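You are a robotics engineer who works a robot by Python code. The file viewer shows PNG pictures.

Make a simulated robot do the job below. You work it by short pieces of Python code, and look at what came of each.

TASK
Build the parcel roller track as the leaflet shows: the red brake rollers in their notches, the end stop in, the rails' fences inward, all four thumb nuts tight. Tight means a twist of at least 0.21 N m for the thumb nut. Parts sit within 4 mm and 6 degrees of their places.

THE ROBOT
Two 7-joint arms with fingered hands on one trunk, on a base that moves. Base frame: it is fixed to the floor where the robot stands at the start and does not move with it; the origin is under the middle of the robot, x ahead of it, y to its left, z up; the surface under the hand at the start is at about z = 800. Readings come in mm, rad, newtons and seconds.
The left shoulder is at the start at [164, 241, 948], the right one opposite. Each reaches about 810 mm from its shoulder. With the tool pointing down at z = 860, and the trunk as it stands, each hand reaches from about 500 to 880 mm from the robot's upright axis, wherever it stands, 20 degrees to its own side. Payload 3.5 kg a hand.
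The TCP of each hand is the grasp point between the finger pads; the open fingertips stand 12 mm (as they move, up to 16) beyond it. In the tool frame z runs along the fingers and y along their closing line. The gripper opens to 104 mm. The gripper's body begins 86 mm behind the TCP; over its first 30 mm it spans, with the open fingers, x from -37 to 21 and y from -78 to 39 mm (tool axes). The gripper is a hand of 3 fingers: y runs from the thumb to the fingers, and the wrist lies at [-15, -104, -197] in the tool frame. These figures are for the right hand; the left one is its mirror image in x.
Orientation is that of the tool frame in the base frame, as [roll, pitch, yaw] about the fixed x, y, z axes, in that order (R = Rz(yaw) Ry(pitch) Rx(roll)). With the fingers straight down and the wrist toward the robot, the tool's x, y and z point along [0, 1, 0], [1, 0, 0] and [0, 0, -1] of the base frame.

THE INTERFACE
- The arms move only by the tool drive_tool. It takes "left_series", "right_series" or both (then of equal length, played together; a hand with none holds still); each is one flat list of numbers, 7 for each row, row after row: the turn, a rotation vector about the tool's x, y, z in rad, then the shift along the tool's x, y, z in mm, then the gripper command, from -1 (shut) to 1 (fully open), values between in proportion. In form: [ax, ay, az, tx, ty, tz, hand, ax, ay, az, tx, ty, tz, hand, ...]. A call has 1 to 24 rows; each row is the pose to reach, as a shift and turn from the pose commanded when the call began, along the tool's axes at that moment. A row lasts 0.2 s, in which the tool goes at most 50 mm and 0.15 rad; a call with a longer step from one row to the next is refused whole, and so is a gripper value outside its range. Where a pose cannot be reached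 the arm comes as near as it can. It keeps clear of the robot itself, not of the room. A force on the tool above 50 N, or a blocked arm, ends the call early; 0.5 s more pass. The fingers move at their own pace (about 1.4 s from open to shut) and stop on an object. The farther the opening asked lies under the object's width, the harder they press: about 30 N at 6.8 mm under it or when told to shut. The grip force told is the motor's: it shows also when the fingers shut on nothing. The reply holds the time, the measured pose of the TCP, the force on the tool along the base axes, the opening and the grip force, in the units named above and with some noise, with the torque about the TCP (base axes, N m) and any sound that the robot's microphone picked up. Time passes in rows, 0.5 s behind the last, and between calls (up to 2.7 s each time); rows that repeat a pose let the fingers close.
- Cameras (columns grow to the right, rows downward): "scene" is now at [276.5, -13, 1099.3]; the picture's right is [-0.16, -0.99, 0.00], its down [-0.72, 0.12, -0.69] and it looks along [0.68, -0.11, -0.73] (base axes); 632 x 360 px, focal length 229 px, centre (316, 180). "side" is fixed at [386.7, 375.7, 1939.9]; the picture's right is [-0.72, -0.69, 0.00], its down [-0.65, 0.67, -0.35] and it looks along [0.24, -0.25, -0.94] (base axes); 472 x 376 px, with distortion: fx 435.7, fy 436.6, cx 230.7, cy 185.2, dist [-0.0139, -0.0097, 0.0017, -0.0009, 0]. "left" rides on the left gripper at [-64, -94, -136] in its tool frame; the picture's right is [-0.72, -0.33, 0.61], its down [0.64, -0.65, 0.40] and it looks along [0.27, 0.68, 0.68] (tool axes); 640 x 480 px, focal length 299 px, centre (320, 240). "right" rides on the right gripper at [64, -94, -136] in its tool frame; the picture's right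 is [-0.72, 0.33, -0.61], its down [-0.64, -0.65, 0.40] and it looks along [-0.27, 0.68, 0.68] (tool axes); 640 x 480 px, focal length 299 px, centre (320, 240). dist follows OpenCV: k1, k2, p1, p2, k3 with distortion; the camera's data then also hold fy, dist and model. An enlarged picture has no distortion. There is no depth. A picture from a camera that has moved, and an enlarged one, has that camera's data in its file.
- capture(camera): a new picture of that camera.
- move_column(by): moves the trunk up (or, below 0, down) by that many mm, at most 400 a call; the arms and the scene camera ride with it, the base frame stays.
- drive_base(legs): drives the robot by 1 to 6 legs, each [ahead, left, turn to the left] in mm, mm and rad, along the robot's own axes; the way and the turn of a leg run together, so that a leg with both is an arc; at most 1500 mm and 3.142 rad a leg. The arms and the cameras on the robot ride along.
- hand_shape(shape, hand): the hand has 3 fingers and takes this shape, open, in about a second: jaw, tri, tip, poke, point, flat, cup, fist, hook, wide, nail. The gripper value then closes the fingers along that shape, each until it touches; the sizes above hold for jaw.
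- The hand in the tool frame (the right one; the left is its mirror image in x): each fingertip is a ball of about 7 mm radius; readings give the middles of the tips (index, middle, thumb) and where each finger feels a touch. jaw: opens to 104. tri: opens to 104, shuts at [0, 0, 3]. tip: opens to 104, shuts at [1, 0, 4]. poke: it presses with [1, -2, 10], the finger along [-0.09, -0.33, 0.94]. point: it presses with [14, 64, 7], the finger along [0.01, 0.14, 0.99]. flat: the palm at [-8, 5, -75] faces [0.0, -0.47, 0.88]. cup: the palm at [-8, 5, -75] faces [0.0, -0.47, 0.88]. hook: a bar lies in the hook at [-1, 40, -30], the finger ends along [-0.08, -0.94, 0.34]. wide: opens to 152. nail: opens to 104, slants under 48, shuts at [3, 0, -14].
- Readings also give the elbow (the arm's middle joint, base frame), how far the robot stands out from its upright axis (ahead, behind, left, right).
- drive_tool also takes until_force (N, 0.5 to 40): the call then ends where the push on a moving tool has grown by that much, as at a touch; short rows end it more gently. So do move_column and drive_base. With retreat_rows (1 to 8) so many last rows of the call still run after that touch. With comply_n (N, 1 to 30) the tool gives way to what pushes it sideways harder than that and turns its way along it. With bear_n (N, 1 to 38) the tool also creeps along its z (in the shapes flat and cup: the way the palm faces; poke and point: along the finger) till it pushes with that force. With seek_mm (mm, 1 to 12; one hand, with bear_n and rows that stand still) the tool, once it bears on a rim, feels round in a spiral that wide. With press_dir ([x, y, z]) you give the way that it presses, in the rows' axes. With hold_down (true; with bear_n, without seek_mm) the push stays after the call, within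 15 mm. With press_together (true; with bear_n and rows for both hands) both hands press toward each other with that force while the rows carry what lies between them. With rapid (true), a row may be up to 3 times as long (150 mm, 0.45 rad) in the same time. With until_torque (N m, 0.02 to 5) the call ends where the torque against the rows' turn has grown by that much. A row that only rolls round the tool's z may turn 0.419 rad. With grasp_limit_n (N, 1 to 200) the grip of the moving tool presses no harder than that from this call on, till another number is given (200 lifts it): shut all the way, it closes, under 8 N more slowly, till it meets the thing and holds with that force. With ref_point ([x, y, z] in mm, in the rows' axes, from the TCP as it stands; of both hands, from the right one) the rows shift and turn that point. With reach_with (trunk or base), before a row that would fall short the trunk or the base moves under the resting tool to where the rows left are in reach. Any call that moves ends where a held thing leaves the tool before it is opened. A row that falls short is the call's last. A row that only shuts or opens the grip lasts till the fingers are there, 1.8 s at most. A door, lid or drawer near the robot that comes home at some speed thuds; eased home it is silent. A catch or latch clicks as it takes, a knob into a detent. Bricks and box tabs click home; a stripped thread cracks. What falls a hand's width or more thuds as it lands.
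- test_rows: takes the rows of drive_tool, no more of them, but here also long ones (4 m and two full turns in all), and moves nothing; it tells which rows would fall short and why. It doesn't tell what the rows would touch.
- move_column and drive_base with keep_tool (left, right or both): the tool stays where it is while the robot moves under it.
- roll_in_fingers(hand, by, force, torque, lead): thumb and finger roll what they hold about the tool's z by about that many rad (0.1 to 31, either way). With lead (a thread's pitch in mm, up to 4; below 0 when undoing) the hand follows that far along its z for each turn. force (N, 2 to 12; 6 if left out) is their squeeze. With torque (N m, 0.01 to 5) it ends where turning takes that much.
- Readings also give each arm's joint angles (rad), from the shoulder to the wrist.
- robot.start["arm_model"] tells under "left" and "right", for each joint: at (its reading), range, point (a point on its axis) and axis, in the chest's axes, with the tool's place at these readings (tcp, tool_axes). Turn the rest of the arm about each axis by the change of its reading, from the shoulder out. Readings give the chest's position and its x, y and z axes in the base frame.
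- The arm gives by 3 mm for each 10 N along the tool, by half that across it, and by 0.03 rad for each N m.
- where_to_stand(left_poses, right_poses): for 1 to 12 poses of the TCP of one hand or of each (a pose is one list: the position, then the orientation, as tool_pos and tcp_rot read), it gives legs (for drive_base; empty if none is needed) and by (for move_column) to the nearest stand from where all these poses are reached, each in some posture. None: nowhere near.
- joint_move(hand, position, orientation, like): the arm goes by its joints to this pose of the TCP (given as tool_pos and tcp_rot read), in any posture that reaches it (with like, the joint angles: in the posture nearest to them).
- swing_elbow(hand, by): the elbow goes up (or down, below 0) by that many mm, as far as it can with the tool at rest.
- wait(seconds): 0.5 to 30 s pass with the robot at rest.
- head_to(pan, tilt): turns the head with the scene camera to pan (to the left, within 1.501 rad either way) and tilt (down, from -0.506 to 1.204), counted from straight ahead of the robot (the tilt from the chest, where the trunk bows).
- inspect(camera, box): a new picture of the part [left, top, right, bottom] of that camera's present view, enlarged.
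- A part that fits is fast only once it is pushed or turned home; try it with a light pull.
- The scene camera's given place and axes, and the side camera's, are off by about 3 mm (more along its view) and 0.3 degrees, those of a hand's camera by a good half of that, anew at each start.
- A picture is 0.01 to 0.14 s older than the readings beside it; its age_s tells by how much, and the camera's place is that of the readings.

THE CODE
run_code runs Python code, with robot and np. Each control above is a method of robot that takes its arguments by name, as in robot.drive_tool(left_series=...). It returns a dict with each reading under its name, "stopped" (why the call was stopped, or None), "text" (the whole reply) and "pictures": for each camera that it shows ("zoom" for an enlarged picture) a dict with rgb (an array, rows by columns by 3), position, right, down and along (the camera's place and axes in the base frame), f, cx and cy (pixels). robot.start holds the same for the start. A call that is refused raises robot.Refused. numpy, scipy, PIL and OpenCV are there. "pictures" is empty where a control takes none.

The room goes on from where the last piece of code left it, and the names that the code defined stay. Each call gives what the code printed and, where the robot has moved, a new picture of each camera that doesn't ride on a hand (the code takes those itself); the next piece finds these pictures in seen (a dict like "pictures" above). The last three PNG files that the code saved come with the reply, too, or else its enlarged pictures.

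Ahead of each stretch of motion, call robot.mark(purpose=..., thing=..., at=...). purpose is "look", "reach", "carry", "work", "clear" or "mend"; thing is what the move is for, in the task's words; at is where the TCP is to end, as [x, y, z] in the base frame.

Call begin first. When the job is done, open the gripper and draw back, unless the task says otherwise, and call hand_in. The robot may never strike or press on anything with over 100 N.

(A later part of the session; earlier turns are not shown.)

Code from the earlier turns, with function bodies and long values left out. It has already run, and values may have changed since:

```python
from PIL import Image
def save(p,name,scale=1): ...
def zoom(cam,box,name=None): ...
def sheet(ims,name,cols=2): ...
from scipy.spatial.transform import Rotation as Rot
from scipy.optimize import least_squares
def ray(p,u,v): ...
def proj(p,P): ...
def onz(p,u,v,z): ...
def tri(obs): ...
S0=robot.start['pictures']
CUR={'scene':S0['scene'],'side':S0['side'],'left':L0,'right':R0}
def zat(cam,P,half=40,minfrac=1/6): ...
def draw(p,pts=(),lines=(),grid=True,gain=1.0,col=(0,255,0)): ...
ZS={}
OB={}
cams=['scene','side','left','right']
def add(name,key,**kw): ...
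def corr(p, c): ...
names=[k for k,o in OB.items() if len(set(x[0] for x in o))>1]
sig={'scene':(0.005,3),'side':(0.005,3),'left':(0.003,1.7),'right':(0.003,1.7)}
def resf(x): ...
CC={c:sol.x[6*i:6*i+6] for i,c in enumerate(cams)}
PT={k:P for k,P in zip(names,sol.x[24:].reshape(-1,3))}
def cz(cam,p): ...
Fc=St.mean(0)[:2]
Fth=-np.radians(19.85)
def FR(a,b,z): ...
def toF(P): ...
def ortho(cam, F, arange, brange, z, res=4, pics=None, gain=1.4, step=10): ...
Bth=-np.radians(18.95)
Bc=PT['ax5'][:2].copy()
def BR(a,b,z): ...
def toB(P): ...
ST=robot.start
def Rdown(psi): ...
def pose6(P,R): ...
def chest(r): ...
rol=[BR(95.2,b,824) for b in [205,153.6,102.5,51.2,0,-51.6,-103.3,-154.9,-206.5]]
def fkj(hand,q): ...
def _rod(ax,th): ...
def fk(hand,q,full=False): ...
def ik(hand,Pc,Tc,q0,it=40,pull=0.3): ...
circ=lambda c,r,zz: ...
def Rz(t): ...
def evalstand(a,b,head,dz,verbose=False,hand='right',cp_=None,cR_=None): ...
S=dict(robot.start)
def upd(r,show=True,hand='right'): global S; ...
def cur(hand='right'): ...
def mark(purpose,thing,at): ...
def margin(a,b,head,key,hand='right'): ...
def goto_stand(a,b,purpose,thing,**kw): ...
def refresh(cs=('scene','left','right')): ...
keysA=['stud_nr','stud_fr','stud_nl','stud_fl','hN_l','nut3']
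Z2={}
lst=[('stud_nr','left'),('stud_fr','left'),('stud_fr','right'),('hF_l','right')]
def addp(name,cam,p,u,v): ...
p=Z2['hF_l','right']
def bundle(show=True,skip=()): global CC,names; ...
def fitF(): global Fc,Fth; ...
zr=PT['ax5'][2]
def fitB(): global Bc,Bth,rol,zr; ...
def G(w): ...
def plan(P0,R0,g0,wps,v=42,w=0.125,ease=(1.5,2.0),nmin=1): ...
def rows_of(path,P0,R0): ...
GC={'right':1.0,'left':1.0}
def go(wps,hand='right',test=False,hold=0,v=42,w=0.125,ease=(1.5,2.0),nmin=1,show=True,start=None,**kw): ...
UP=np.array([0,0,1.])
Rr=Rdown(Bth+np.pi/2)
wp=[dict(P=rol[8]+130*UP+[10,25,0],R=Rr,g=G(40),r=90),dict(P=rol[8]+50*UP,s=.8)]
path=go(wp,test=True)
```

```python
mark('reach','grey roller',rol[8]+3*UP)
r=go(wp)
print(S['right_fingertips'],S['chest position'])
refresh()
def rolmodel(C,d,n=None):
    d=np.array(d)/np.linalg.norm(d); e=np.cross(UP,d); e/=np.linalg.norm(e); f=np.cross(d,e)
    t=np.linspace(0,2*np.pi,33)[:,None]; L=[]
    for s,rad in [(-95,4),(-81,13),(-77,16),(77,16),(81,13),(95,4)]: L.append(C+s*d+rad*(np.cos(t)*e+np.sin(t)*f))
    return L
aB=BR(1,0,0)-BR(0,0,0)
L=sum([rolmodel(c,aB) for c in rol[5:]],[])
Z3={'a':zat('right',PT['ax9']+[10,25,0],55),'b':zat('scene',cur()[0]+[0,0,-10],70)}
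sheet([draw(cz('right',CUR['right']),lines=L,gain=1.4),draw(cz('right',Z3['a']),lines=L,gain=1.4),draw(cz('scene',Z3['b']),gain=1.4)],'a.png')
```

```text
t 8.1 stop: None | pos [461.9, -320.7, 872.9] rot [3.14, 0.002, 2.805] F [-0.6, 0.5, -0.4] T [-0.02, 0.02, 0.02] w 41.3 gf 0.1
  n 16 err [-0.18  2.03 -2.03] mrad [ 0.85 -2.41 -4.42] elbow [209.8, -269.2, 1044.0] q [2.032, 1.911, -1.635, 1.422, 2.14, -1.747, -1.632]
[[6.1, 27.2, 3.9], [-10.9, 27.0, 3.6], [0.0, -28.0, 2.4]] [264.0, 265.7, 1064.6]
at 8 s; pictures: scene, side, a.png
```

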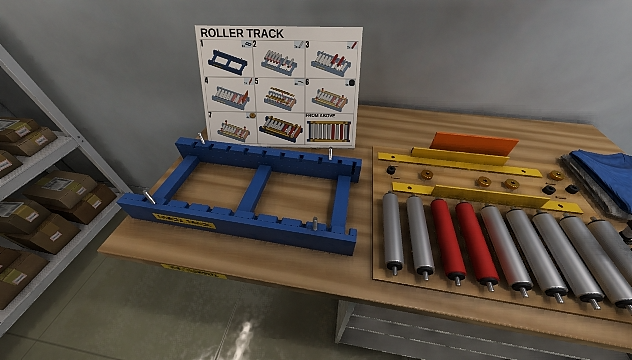

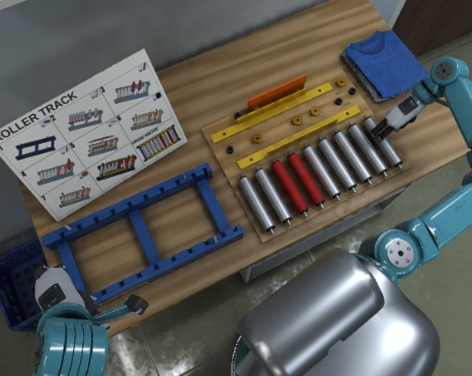

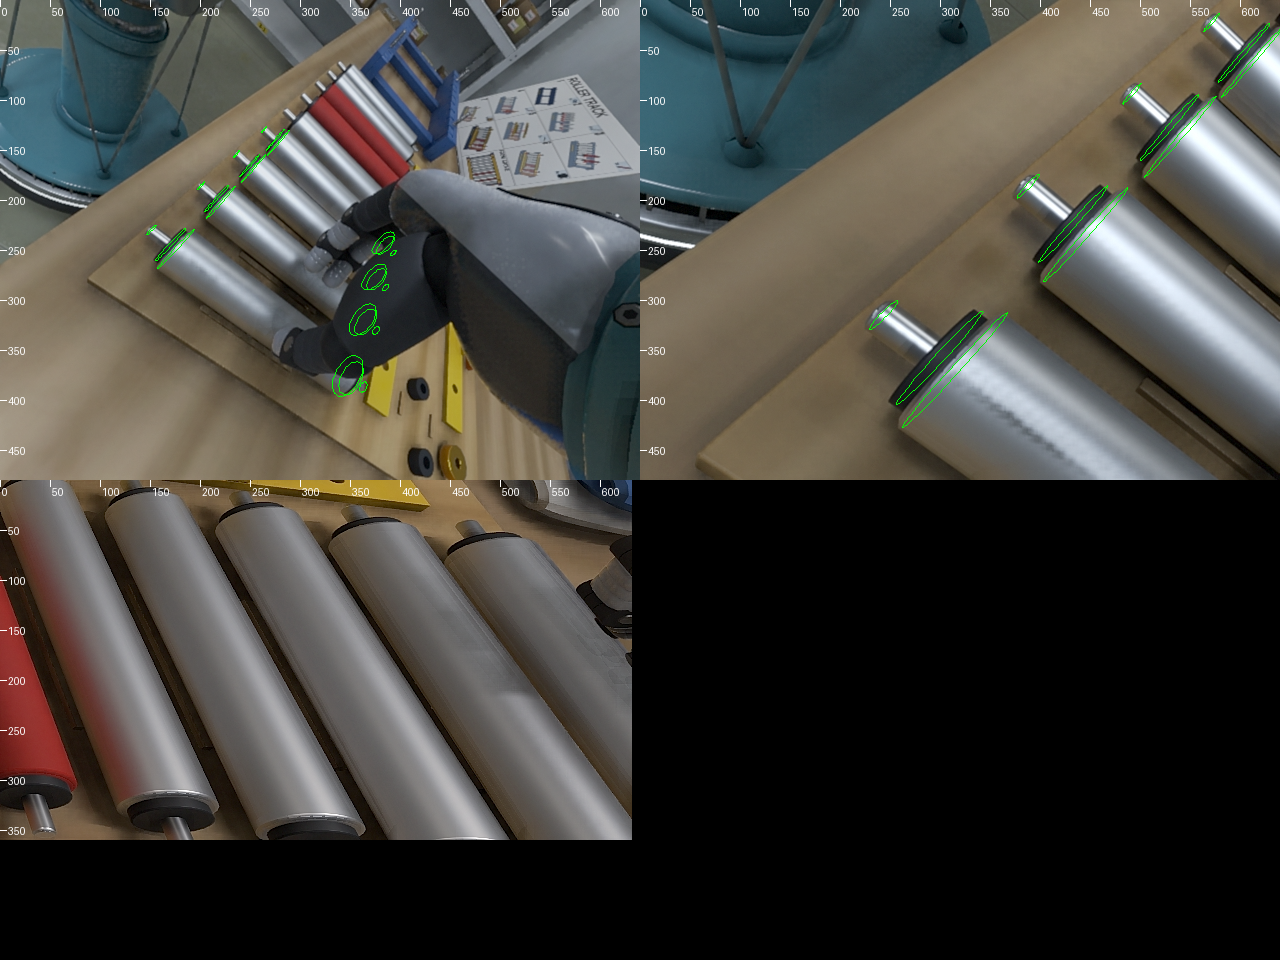

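```python
P,R=cur()
tips=[P+R@np.array(t) for t in S['right_fingertips']]
Z3['f']=zat('right',P,50); Z3['s']=zat('side',P+20*UP,60); Z3['p']=zoom('right',[350,360,510,480]); Z3['q']=zoom('right',[330,10,490,130])
def ball(p,C,r=7):
    o=p['position']; d=(C-o)/np.linalg.norm(C-o); e=np.cross(d,UP); e/=np.linalg.norm(e); f=np.cross(d,e); t=np.linspace(0,2*np.pi,25)[:,None]
    return C+r*(np.cos(t)*e+np.sin(t)*f)
o=[]
for k,c in [('f','right'),('s','side')]:
    q=cz(c,Z3[k]); o.append(draw(q,lines=[ball(q,t) for t in tips],gain=1.5))
for k in 'pq': o.append(draw(cz('right',Z3[k]),pts=list(PT.values()),gain=1.4,col=(255,0,0)))
sheet(o,'a.png')
```

```text
at 8 s; pictures: a.png
```

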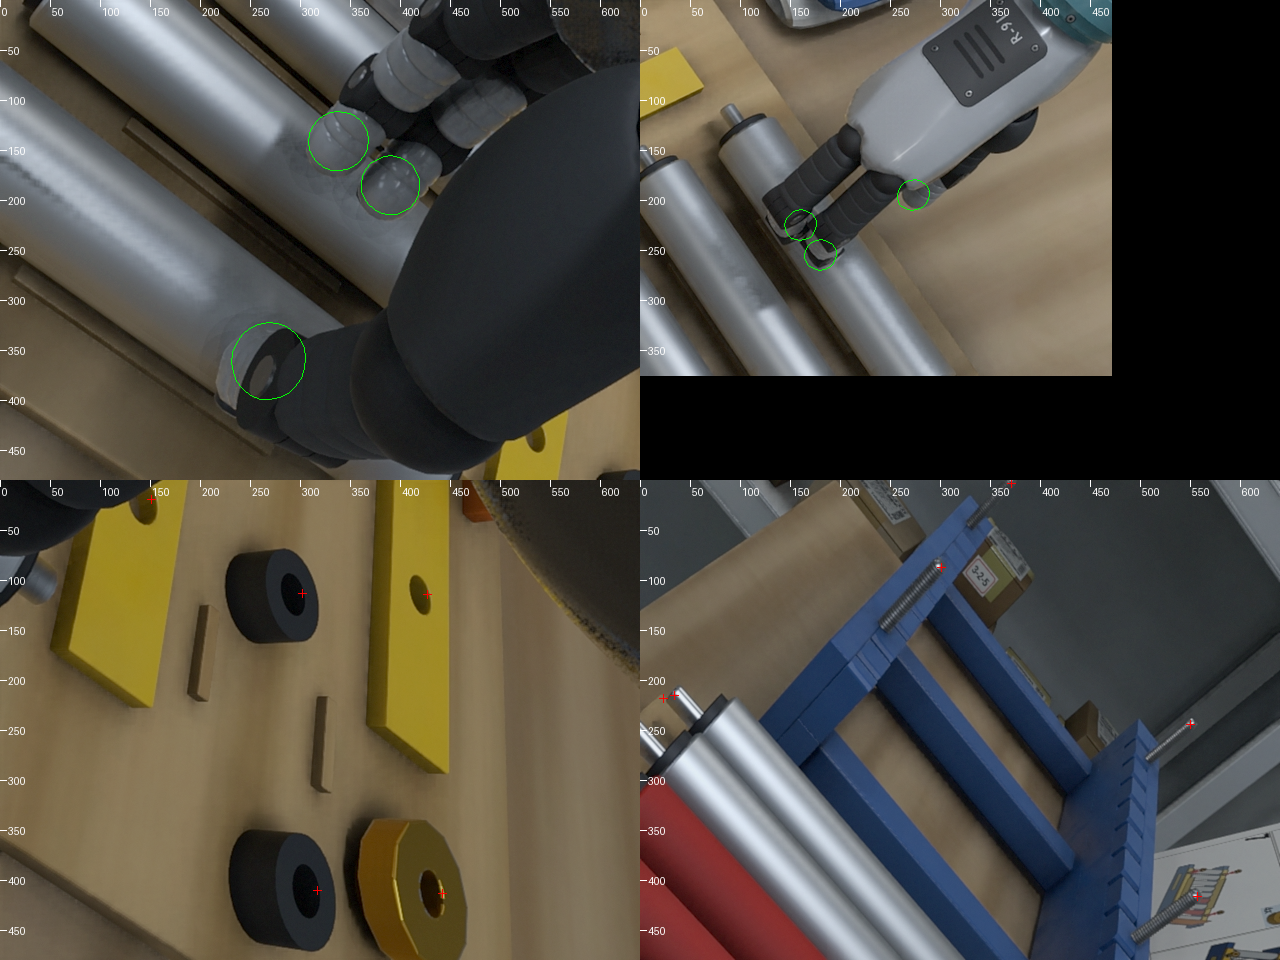

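```python
p=Z3['p']
for k,u,v in [('sp2',293,114),('sp3',306,411),('nut4',432,413),('hF_r',420,115)]: addp(k,'right',p,u,v)
p=Z3['q']
for k,u,v in [('stud_nr',299,84),('stud_fl',552,241),('stud_fr',555,413)]: addp(k,'right',p,u,v)
p=Z3['a']
addp('ax9','right',p,241,315); addp('ax8','right',p,386,185); addp('ax7','right',p,491,92)
bundle(); fitF(); fitB()
```

```text
scene [ 0.19  0.17 -0.12] [-1.2  -0.57 -3.2 ]
side [ 0.21 -0.13  0.08] [ 0.92 -0.   -0.35]
left [-0.06  0.04  0.19] [ 2.55 -1.6   1.24]
right [ 0.01 -0.11  0.03] [-1.06 -0.53 -2.94]
stud_nr [595.12 217.15 893.69] d [-0.82 -0.76 -0.78] [1.0, 0.8, 0.8, 0.8, 1.8]
stud_fr [775.82 152.03 893.64] d [-1.06 -0.81 -0.77] [2.6, 1.6, 1.4, 1.6, 0.7, 6.1, 1.9, 1.7]
stud_fl [883.98 454.52 893.71] d [-0.81 -0.85 -0.75] [0.6, 3.5, 0.8, 1.4, 0.7]
stud_nl [704.9  520.53 893.7 ] d [-0.77 -0.69 -0.76] [0.5, 0.2]
sp1 [759.07  -4.6  820.84] d [-0.59 -0.86 -1.15] [0.7, 0.8, 0.2, 0.7, 1.3, 2.2]
nut1 [726.   -83.43 823.24] d [-0.7  -0.86 -1.01] [0.4, 0.4, 0.2, 0.4, 0.4, 0.4]
hF_l [806.4  -29.71 814.76] d [-0.9  -0.89 -0.91] [0.0, 0.6, 0.8, 0.7, 1.7]
hN_l [694.88 -24.7  814.83] d [-0.79 -0.78 -0.9 ] [0.4, 0.4, 0.8, 0.2, 0.1]
nut2 [ 681.88 -207.54  823.26] d [-0.74 -0.93 -1.02] [0.4, 0.2, 0.9, 0.3, 0.5]
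nut3 [ 664.31 -267.61  823.23] d [-0.6  -1.09 -1.03] [0.6, 0.4, 1.2, 0.7, 0.4]
nut4 [ 671.68 -399.39  823.21] d [-0.76 -1.01 -1.07] [0.4, 0.6, 0.2, 0.3]
sp2 [ 635.84 -343.51  820.83] d [-0.75 -1.08 -1.19] [0.8, 0.5, 0.6, 0.4]
sp3 [ 629.17 -400.36  820.76] d [-0.69 -1.28 -1.26] [0.9, 0.5, 0.5]
hF_r [ 701.01 -334.36  814.79] d [-0.7  -1.02 -0.96] [0.9, 0.1, 0.5, 0.2]
hN_r [ 591.38 -329.71  814.81] d [-0.81 -0.87 -0.91] [0.2, 0.4, 0.2]
ax1 [504.62  94.14 824.83] d [-1.08 -0.57 -0.06] [3.1, 0.8, 0.8, 0.5]
ax2 [487.93  45.65 824.86] d [-1.06 -0.57 -0.07] [0.9, 1.8, 0.8, 0.5]
ax3 [471.21  -2.69 824.83] d [-1.15 -0.79 -0.07] [0.4, 2.5]
ax5 [437.86 -98.42 824.89] d [-1.09 -0.56 -0.07] [1.1, 1.0, 0.9]
ax6 [ 420.97 -147.09  824.86] d [-1.13 -0.6  -0.07] [0.5, 1.0, 0.2]
ax7 [ 404.81 -195.55  824.85] d [-0.47 -0.35 -0.08] [0.9, 0.8, 4.7, 1.8]
ax8 [ 388.42 -243.7   824.87] d [-0.84 -0.31 -0.05] [0.5, 1.6, 0.3]
ax9 [ 371.75 -292.24  824.75] d [-0.73 -0.42 -0.18] [0.5, 0.2]
bc1 [511.27 127.68 808.27] d [-1.12 -0.67 -0.08] [2.6, 0.3, 2.2]
es_l [ 806.89 -128.61  883.71] d [-0.68 -0.88 -0.95] [0.9, 1.9, 1.0, 1.1]
es_r [ 743.38 -306.17  884.37] d [-0.7  -0.84 -0.97] [0.1, 0.2]
fF_l [802.11 -78.08 844.09] d [-0.72 -0.86 -0.99] [1.6, 0.7, 0.3, 0.5]
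fF_r [ 726.56 -293.61  845.24] d [-0.73 -0.83 -0.96] [0.2, 0.7]
fN_l [669.74 -65.24 844.67] d [-0.85 -0.73 -0.72] [0.3, 2.0, 0.9, 0.1]
fN_r [ 595.08 -281.18  845.75] d [-0.79 -0.79 -0.8 ] [0.1, 0.5]
fc_fr [762.07  78.16 860.32] d [-0.81 -0.78 -0.86] [0.4, 1.1, 0.5, 1.0]
F [739.95 336.06] -19.846547924692324 321.94091990683273 191.47110733943788 19.78403874784697 20.02445865879064
B [437.97 -98.93] -19.007481939413427 [[   0.14    0.15    0.08   -0.18   -0.27   -0.39    0.12    0.3     0.05]
 [ 204.25  152.96  101.82   51.02    0.44  -51.08 -102.16 -153.01 -204.25]
 [ 824.83  824.86  824.83  824.86  824.89  824.86  824.85  824.87  824.86]]
at 8 s; pictures: none, as the robot has not moved
```

```python
Rr=Rdown(Bth+np.pi/2); aB=BR(1,0,0)-BR(0,0,0); bB=BR(0,1,0)-BR(0,0,0)
def grip(g,hand='right',n=1,show=True,**kw):
    r=upd(robot.drive_tool(**{hand+'_series':[0,0,0,0,0,0,float(g)]*n},**kw),show,hand); GC[hand]=g
    if show: print('  tips',S[hand+'_fingertips'])
    return r
r=go([dict(P=rol[8]+25*UP,R=Rr,g=G(36.5),r=8),dict(P=rol[8]+3.5*UP)],v=18,ease=(1,2))
print(S['right_fingertips'])
Pg,Rg=cur(); print(Rg.T@(rol[8]-Pg))
if r['stopped'] is None and np.abs((Rg.T@(rol[8]-Pg))-[0,0,3.5]).max()<2:
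    r=grip(-1,grasp_limit_n=20); print(r['text'])
refresh(('right',))
P,R=cur()
Z3={'a':zat('right',PT['ax9']+[10,10,0],40),'f':zat('right',P,40),'s':zat('side',P,100)}
L=rolmodel(rol[8],aB)
sheet([draw(cz('right',Z3['a']),lines=L,gain=1.4),draw(cz('right',Z3['f']),gain=1.4),draw(cz('side',Z3['s']),lines=L,gain=1.4)],'a.png')
```

```text
t 9.4 stop: None | pos [460.0, -326.1, 832.9] rot [3.138, 0.002, 2.812] F [-0.7, -2.7, 4.6] T [0.21, -0.12, -0.04] w 36.7 gf 0.0
  n 4 err [-1.27 -3.12  4.54] mrad [ 2.75 -3.06  2.15] elbow [211.4, -268.1, 1041.2] q [2.004, 1.911, -1.763, 1.398, 2.164, -1.639, -1.742]
[[5.4, 24.9, 4.1], [-10.4, 22.6, 3.1], [0.0, -26.9, 2.5]]
[-0.18  3.34  8.06]
at 9 s; pictures: scene, side, a.png
```

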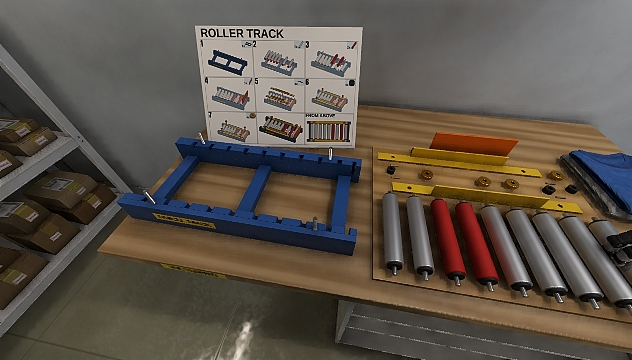

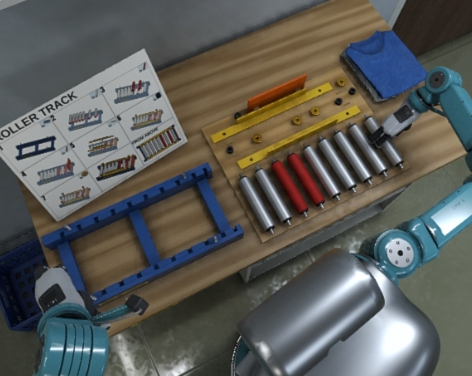

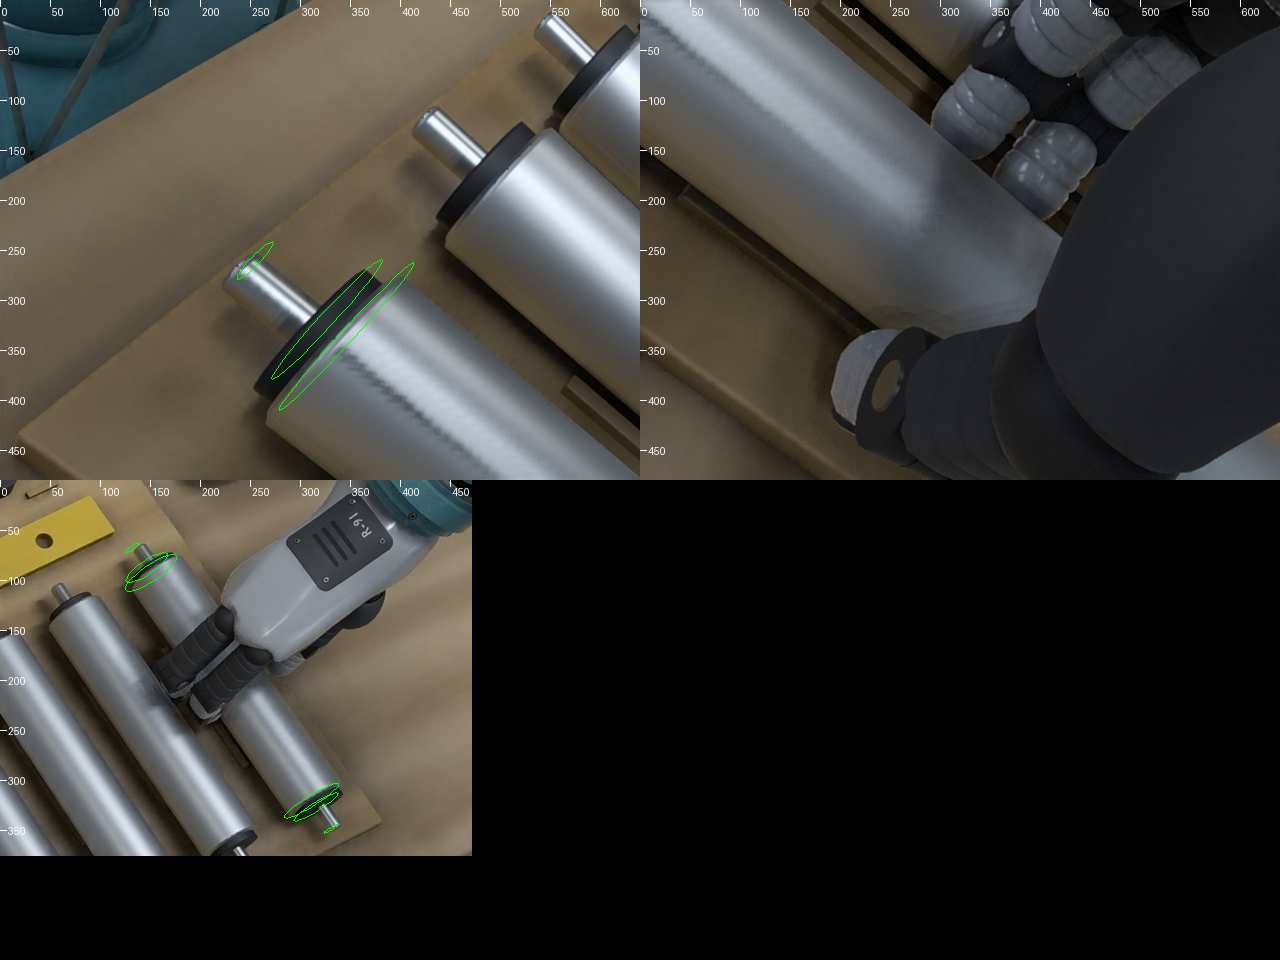

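```python
r=robot.capture(camera='scene'); print(r.keys()); print(r['text'])
CUR['scene']=r['pictures']['scene']
z=zoom('scene',[540,200,632,300])
z2=zoom('right',[300,170,460,290])
z3=zat('side',cur()[0]+[0,20,10],30)
sheet([draw(z,gain=1.8),draw(z2,gain=1.6),draw(z3,gain=1.6)],'a.png')
print({k:v for k,v in Z3['a'].items() if k!='rgb'})
P,R=cur(); print(P+R@np.array([64,-94,-136]))
```

```text
dict_keys(['stopped', 'text', 'taken', 'pictures'])
taken
{'position': array([ 368.3, -394.8,  966. ]), 'right': array([0.79, 0.07, 0.61]), 'down': array([ 0.4 , -0.82, -0.41]), 'along': array([ 0.48,  0.56, -0.68]), 'f': 990.8, 'cx': 728.8, 'cy': 420.4, 'age_s': 0.039}
[ 368.61 -394.7   968.43]
at 9 s; pictures: a.png
```

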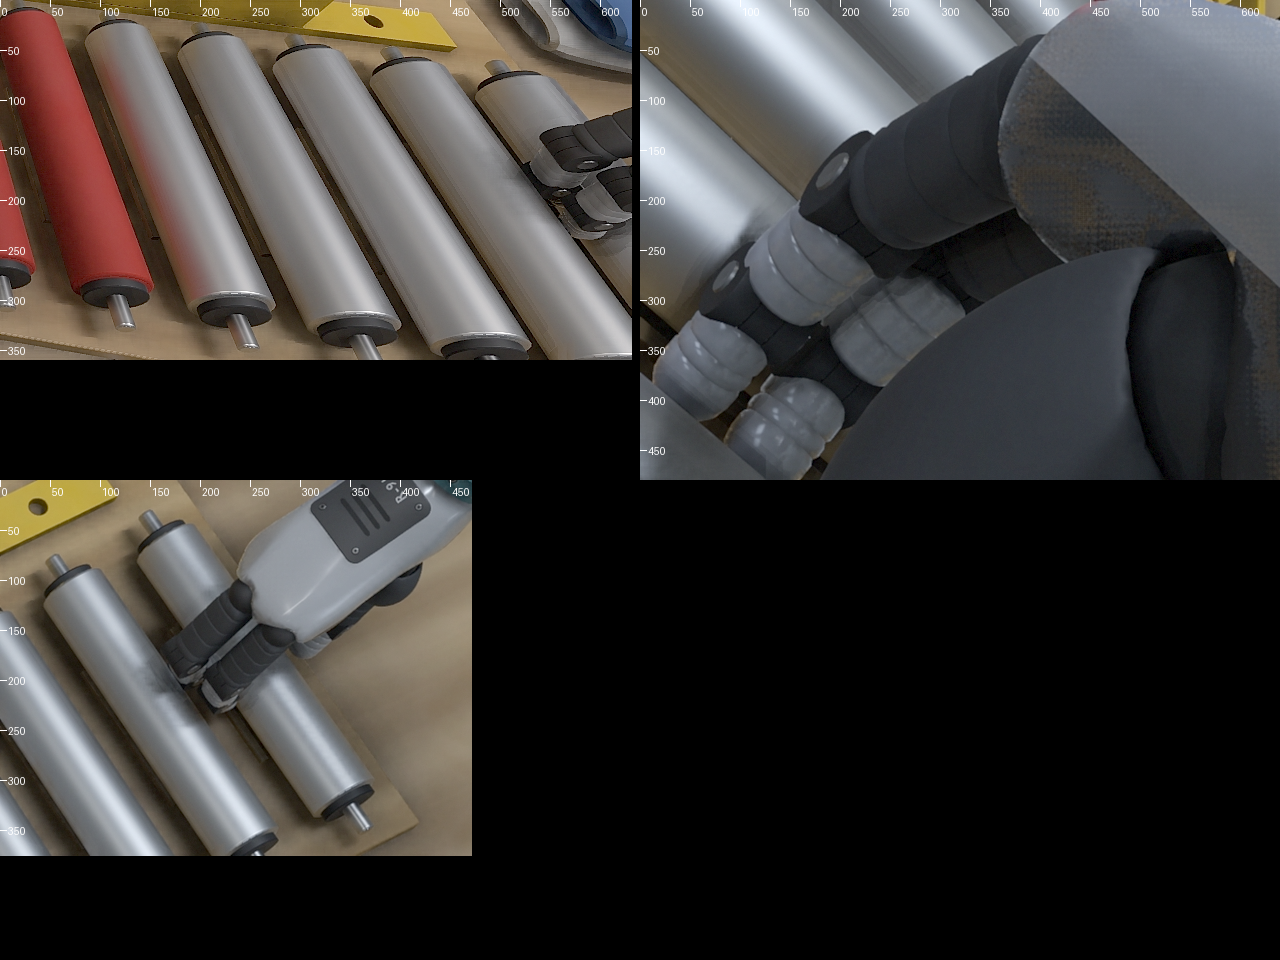

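```python
def Rof(r,hand='right'): return Rot.from_euler('xyz',r[hand+'_tcp_rot']).as_matrix()
def camA(p):
    A=np.stack([p['right'],p['down'],p['along']],1); U,_,Vt=np.linalg.svd(A); return U@Vt
MNT=[]
def mnt(p,P,R): return R.T@(p['position']-P),R.T@camA(p)
m=mnt(S0['right'],np.array(ST['right_tool_pos']),Rof(ST)); print(m[0],m[1].round(4).tolist()); MNT.append(m)
m=mnt(Z2['hF_l','right'],np.array([619.8,125,1156.6]),Rot.from_euler('xyz',[-3.141,0,1.571]).as_matrix()); print(m[0],m[1].round(4).tolist()); MNT.append(m)
r=grip(-1,grasp_limit_n=20); print(r['text']); print(r['pictures'].keys())
for i in range(3):
    p=robot.capture(camera='right')['pictures']['right']; m=mnt(p,*cur()); print(p['position'],m[0],m[1].round(4).tolist())
```

```text
[  62.66  -94.53 -135.18] [[-0.7182, -0.6413, -0.2699], [0.3259, -0.6527, 0.6839], [-0.6147, 0.4032, 0.6779]]
[  62.72  -93.57 -135.64] [[-0.7193, -0.6402, -0.2698], [0.3261, -0.6541, 0.6825], [-0.6134, 0.4029, 0.6792]]
t 10.9 stop: None | pos [460.1, -325.6, 832.8] rot [-3.139, -0.002, 2.813] F [0.7, -0.5, 4.1] T [0.06, -0.03, -0.05] w 26.6 gf 20.0
  tips [[5.6, 21.2, 4.6], [-11.1, 21.2, 3.0], [0.2, -18.3, 3.7]]
time: 10.9
left_tool_pos: [617.1, 488.1, 1222.3]
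left_tcp_rot: [-3.139, 0.002, 1.57]
left_ft_force: [-0.1, -0.3, 0.5]
left_mean force: [-0.09, 0.03, 0.09]
left_wrist_torque: [0.04, -0.01, 0.03]
left_grip_width: 103.9
left_finger_force: 0.0
left_shape: jaw
left_fingertips: [[-6.1, 57.7, 3.0], [11.0, 58.3, 4.5], [0.4, -58.5, 1.8]]
left_joint angles: [2.56, 0.763, -1.173, 1.698, 1.691, -2.009, 0.974]
left_elbow: [457.7, 694.3, 1224.9]
right_tool_pos: [460.1, -325.6, 832.8]
right_tcp_rot: [-3.139, -0.002, 2.813]
right_ft_force: [0.7, -0.5, 4.1]
right_mean force: [-0.65, -1.25, 4.81]
right_wrist_torque: [0.06, -0.03, -0.05]
right_grip_width: 26.6
right_finger_force: 20.0
right_shape: jaw
right_fingertips: [[5.6, 21.2, 4.6], [-11.1, 21.2, 3.0], [0.2, -18.3, 3.7]]
right_touch: [[5.8, 17.1, 4.9], [-11.1, 17.5, 5.1], [-0.4, -13.7, 3.2]]
right_joint angles: [2.002, 1.909, -1.761, 1.403, 2.159, -1.639, -1.735]
right_elbow: [210.9, -272.1, 1041.5]
right joints allow a turn about the tool's z of: [4.189, -1.047]
trunk travel left (down, up): [-160.0, 594.0]
robot x, y, heading: [167.5, 262.4, -0.0]
stands out: [525.0, 240.0, 504.0, 753.0]
chest position: [263.8, 266.0, 1064.6]
chest axes: [[0.9637, -0.0015, -0.2671], [0.0014, 1.0, -0.0003], [0.2671, -0.0001, 0.9637]]
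head pan, tilt: [-0.162, 0.815]
dict_keys([])
[ 369.6 -393.4  968.1] [  64.05  -93.73 -134.93] [[-0.7199, -0.6399, -0.2689], [0.3247, -0.6529, 0.6843], [-0.6134, 0.4053, 0.6778]]
[ 369.6 -393.4  968.1] [  64.05  -93.73 -134.93] [[-0.7199, -0.6399, -0.2689], [0.3247, -0.6529, 0.6843], [-0.6134, 0.4053, 0.6778]]
[ 369.6 -393.4  968.1] [  64.05  -93.73 -134.93] [[-0.7199, -0.6399, -0.2689], [0.3247, -0.6529, 0.6843], [-0.6134, 0.4053, 0.6778]]
at 11 s; pictures: scene, side
```

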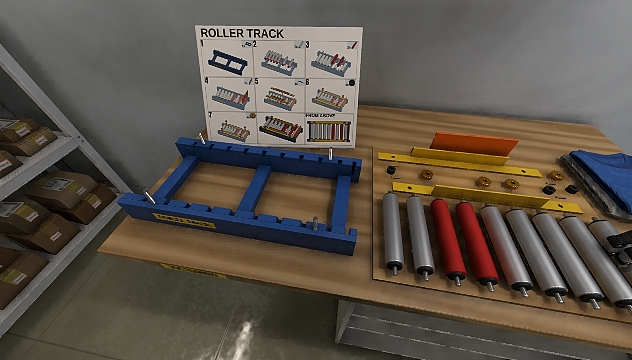

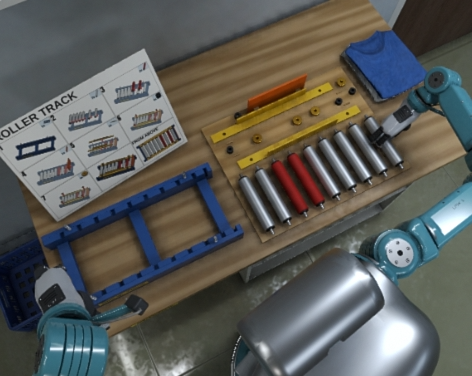

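```python
MNT.append(m)
def mount():
    return np.mean([m[0] for m in MNT],0),Rot.from_matrix(np.array([m[1] for m in MNT])).mean().as_matrix()
def campose(p):
    t,A=mount(); R=camA(p)@A.T; return p['position']-R@t,R
CMD={'right':(np.array([461.5,-325.0,830.4]),Rr)}
def blend(a,b,f=.5):
    return a[0]*(1-f)+b[0]*f, Rot.from_rotvec(f*Rot.from_matrix(b[1]@a[1].T).as_rotvec()).as_matrix()@a[1]
def fresh(learn=True):
    p=robot.capture(camera='right')['pictures']['right']; CUR['right']=p
    a=cur(); b=campose(p)
    if learn and np.linalg.norm(a[0]-b[0])<2.5: MNT.append(mnt(p,*a))
    print('  reading',a[0],'cam',b[0],'drot',1000*Rot.from_matrix(b[1]@a[1].T).as_rotvec())
    return blend(a,b,.5)
def mv(wps,test=False,hold=0,v=42,w=0.125,ease=(1.5,2.5),nmin=1,show=True,**kw):
    P0,R0=CMD['right']
    path=plan(P0,R0,GC['right'],wps,v,w,ease,nmin); path+= [path[-1]]*hold
    if len(path)>24: raise Exception('too many rows %d'%len(path))
    rows=rows_of(path,P0,R0)
    t=robot.test_rows(right_series=rows)['text']
    if test or not t.startswith('every row is in reach'):
        print(len(path),'rows:',t)
        if not test: raise Exception('reach')
        return path
    r=upd(robot.drive_tool(right_series=rows,**kw),show); GC['right']=path[-1][2]
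    P,R=cur()
    CMD['right']=(path[-1][0],path[-1][1]) if r['stopped'] is None and 'bear_n' not in kw and 'comply_n' not in kw else (P,R)
    if show: print('  n',len(path),'err',P-path[-1][0],'mrad',1000*Rot.from_matrix(R@path[-1][1].T).as_rotvec(),'elbow',S['right_elbow'],'q',S['right_joint angles'])
    for line in r['text'].split('\n'):
        if 'sound' in line or 'hear' in line or 'micro' in line: print('  ',line)
    return r
Rf=Rdown(Fth+np.pi/2); aF=FR(1,0,0)-FR(0,0,0); bF=FR(0,1,0)-FR(0,0,0)
ZT=860.3; NB=[184,138,92,46,0,-46,-92,-138,-184]
Ct=np.array([0,1.75,6.0])
P0=CMD['right'][0]
tgt=FR(0,NB[8],ZT+18)-Rf@Ct
mark('carry','grey roller',FR(0,NB[8],858))
r=mv([dict(P=P0+85*UP,r=55,s=.7),dict(P=tgt+42*UP,R=Rf,r=32),dict(P=tgt,s=.5)])
print(S['right_fingertips'],S.get('right_touch'))
TP=fresh(); refresh(('scene','left'))
def showrol(C,d,name='a.png',extra=()):
    L=rolmodel(C,d)+list(extra); o=[]; global ZR; ZR={}
    for c,s in [('right',-1),('scene',-1),('scene',1),('side',-1),('side',1),('left',1)]:
        ZR[c,s]=cz(c,zat(c,C+s*88*d-5*UP,26)); o.append(draw(ZR[c,s],lines=L,gain=1.5))
    sheet(o,name,2)
def notchlines(b):
    return [np.array([FR(s*83,b+6,ZT),FR(s*97,b+6,ZT),FR(s*97,b-6,ZT),FR(s*83,b-6,ZT)]) for s in (-1,1)]
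showrol(TP[0]+TP[1]@Ct,-TP[1][:,0],extra=notchlines(NB[8]))
```

```text
t 15.1 stop: None | pos [673.4, 162.3, 882.4] rot [-3.138, -0.003, 2.797] F [-0.1, 0.9, -2.5] T [0.01, 0.02, 0.01] w 25.8 gf 20.4
  n 19 err [-3.49  0.96 -1.9 ] mrad [-2.36  4.04  1.8 ] elbow [505.5, -179.4, 1087.2] q [1.969, 0.827, -1.67, 1.955, 1.731, -0.895, -0.134]
[[6.4, 20.9, 4.0], [-11.1, 21.2, 3.0], [0.9, -18.6, 2.1]] [[7.5, 16.5, 4.7], [-11.0, 16.0, 4.7], [1.0, -12.5, 2.8]]
  reading [673.4 162.3 882.4] cam [673.35 161.08 882.51] drot [-0.79 -0.39  0.24]
at 15 s; pictures: scene, side, a.png
```

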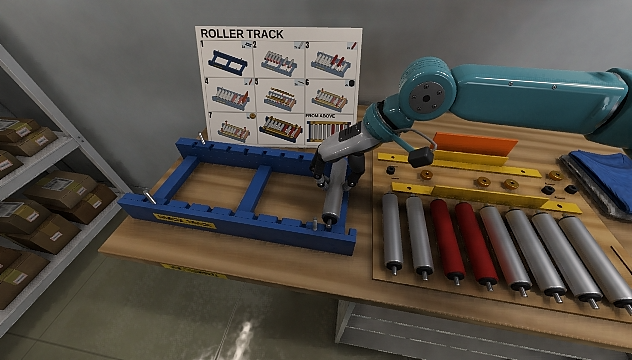

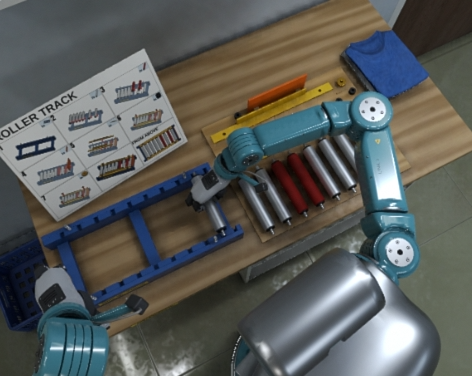

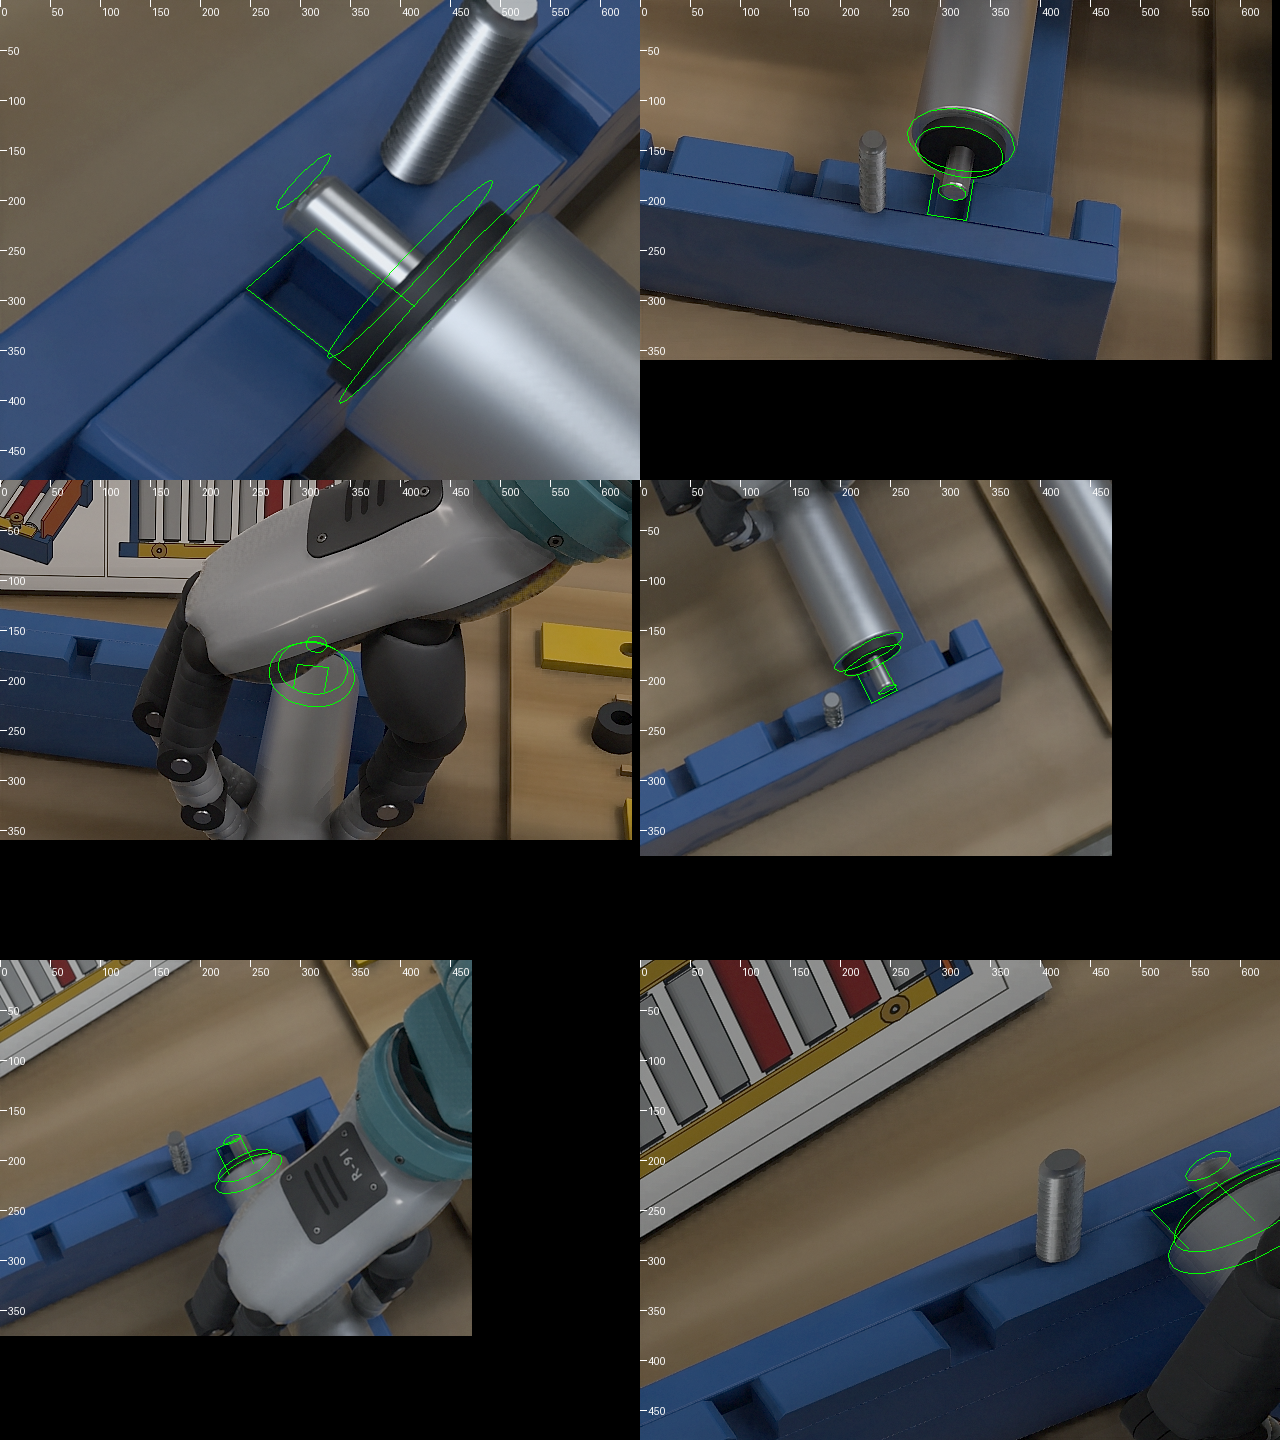

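```python
C=TP[0]+TP[1]@Ct; d=-TP[1][:,0]
print('model ends',toF(C-95*d),toF(C+95*d))
En,res=tri([(ZR['right',-1],308,206),(ZR['scene',-1],314.5,193),(ZR['side',-1],247.5,211)]); print('near',toF(En),res,TP[1].T@(En-TP[0]))
o=[]
ZR['sf']=cz('side',zat('side',C+90*d,10)); ZR['lf']=cz('left',zoom('left',[560,100,640,160])); ZR['rs']=cz('right',zat('right',PT['stud_nr']-10*UP,25)); ZR['sc']=cz('scene',zat('scene',C,50))
def big(a,box,k=3):
    return np.array(Image.fromarray(a).crop(box).resize(((box[2]-box[0])*k,(box[3]-box[1])*k),Image.BICUBIC))
sheet([big(draw(ZR['sf'],gain=1.8,pts=[C+95*d]),(130,110,340,270)),draw(ZR['lf'],gain=1.8,pts=[C+95*d]),draw(ZR['rs'],pts=[PT['stud_nr']],lines=notchlines(NB[7])+notchlines(NB[8]),gain=1.5),draw(ZR['sc'],gain=1.8)],'a.png')
print(proj(ZR['sf'],C+95*d),proj(ZR['lf'],C+95*d))
```

```text
model ends [ -98.45 -185.07  876.7 ] [  91.55 -184.7   876.19]
near [ -97.27 -185.23  873.9 ] [0.4, 0.6, 0.9] [93.82  1.6   8.8 ]
[235.66 188.81] [544.26 251.14]
at 15 s; pictures: a.png
```

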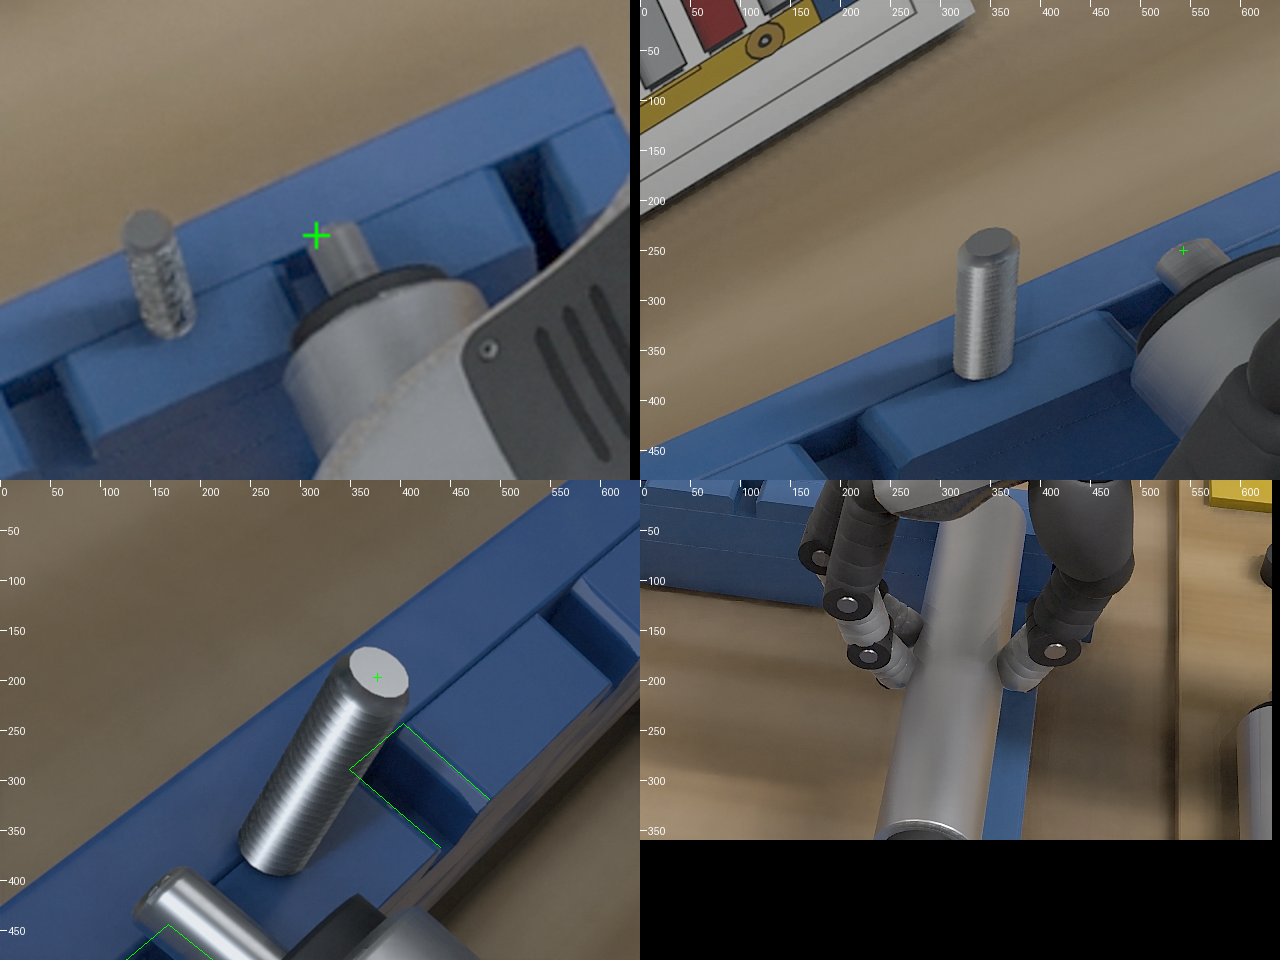

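```python
Ef,res=tri([(ZR['sf'],241.3,189.7),(ZR['lf'],547.5,256.5)]); print(toF(Ef),res)
for z in (873,874.5,876): print(toF(onz(ZR['sf'],241.3,189.7,z)),toF(onz(ZR['lf'],547.5,256.5,z)))
addp('stud_nr','right',zat('right',PT['stud_nr']-10*UP,25),379,191.5)
# notch floor height from the scene camera
z=cz('scene',zat('scene',FR(83,-92,850),12))
L=[np.array([FR(83,-120,h),FR(83,-100,h)]) for h in (ZT,ZT-8,ZT-10,ZT-12,ZT-14)]+[np.array([FR(83,-92+s,ZT-20),FR(83,-92+s,ZT-15)]) for s in (-4.5,4.5)]
save(draw(z,lines=L,gain=2),'a.png',2)
```

```text
[  92.54 -186.71  871.76] [0.8, 0.8]
[  91.37 -187.07  873.  ] [  92.41 -185.78  873.  ]
[  90.76 -186.92  874.5 ] [  91.41 -185.18  874.5 ]
[  90.14 -186.78  876.  ] [  90.4  -184.58  876.  ]
at 15 s; pictures: a.png
```

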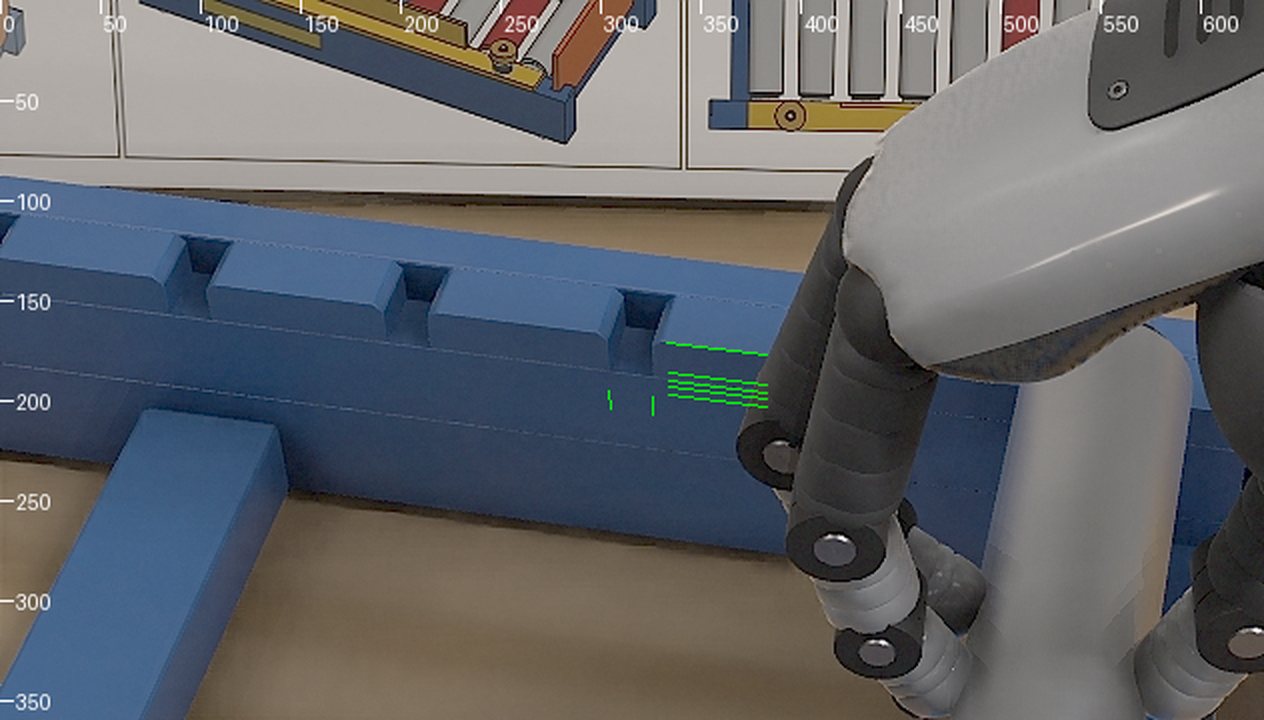

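```python
ZS_=855.6
def seat(En,Ef,b,zt,force=5,TPm=None,**kw):
    """En,Ef: axle ends in F coords now. move so that the roller is centred on notch b at height zt"""
    En=np.array(En,float);Ef=np.array(Ef,float); C=(En+Ef)/2; d=Ef-En
    yaw=-np.arctan2(d[1],d[0]); pit=np.arctan2(d[2],d[0])
    dR=Rz(yaw)@Rot.from_rotvec(bF*pit).as_matrix()
    P,R=TPm if TPm is not None else TP
    CMD['right']=(P,R)
    Cw=FR(*C); R1=dR@R; off=dR@(P-Cw)
    mid=FR(0,b,max(ZT+7,zt)); end=FR(0,b,zt)
    print('corr',mid-Cw,yaw,pit)
    return mv([dict(P=mid+off,R=R1,r=2),dict(P=end+off)],v=5,w=0.03,ease=(.5,1),until_force=force,**kw)
r=seat([-97.3,-185.2,873.9],[91.7,-186.2,873.7],NB[8],ZS_-1)
TP=fresh()
print(toF(TP[0]))
showrol(FR(0,NB[8],ZS_),aF,extra=notchlines(NB[8]))
```

```text
corr [ 3.21  0.65 -6.5 ] 0.005290955918400749 -0.001058200663213492
t 16.6 stop: None | pos [676.0, 163.6, 863.0] rot [-3.139, -0.001, 2.803] F [-0.3, 0.0, -1.6] T [0.0, -0.03, 0.02] w 25.8 gf 19.9
  n 5 err [-0.58  1.26 -0.25] mrad [ 1.03 -1.03  0.59] elbow [507.8, -178.1, 1076.9] q [1.929, 0.817, -1.682, 1.939, 1.703, -0.867, -0.152]
  reading [676.  163.6 863. ] cam [676.81 163.54 863.7 ] drot [0.65 0.62 3.56]
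[  -1.22 -183.82  863.35]
at 17 s; pictures: scene, side, a.png
```

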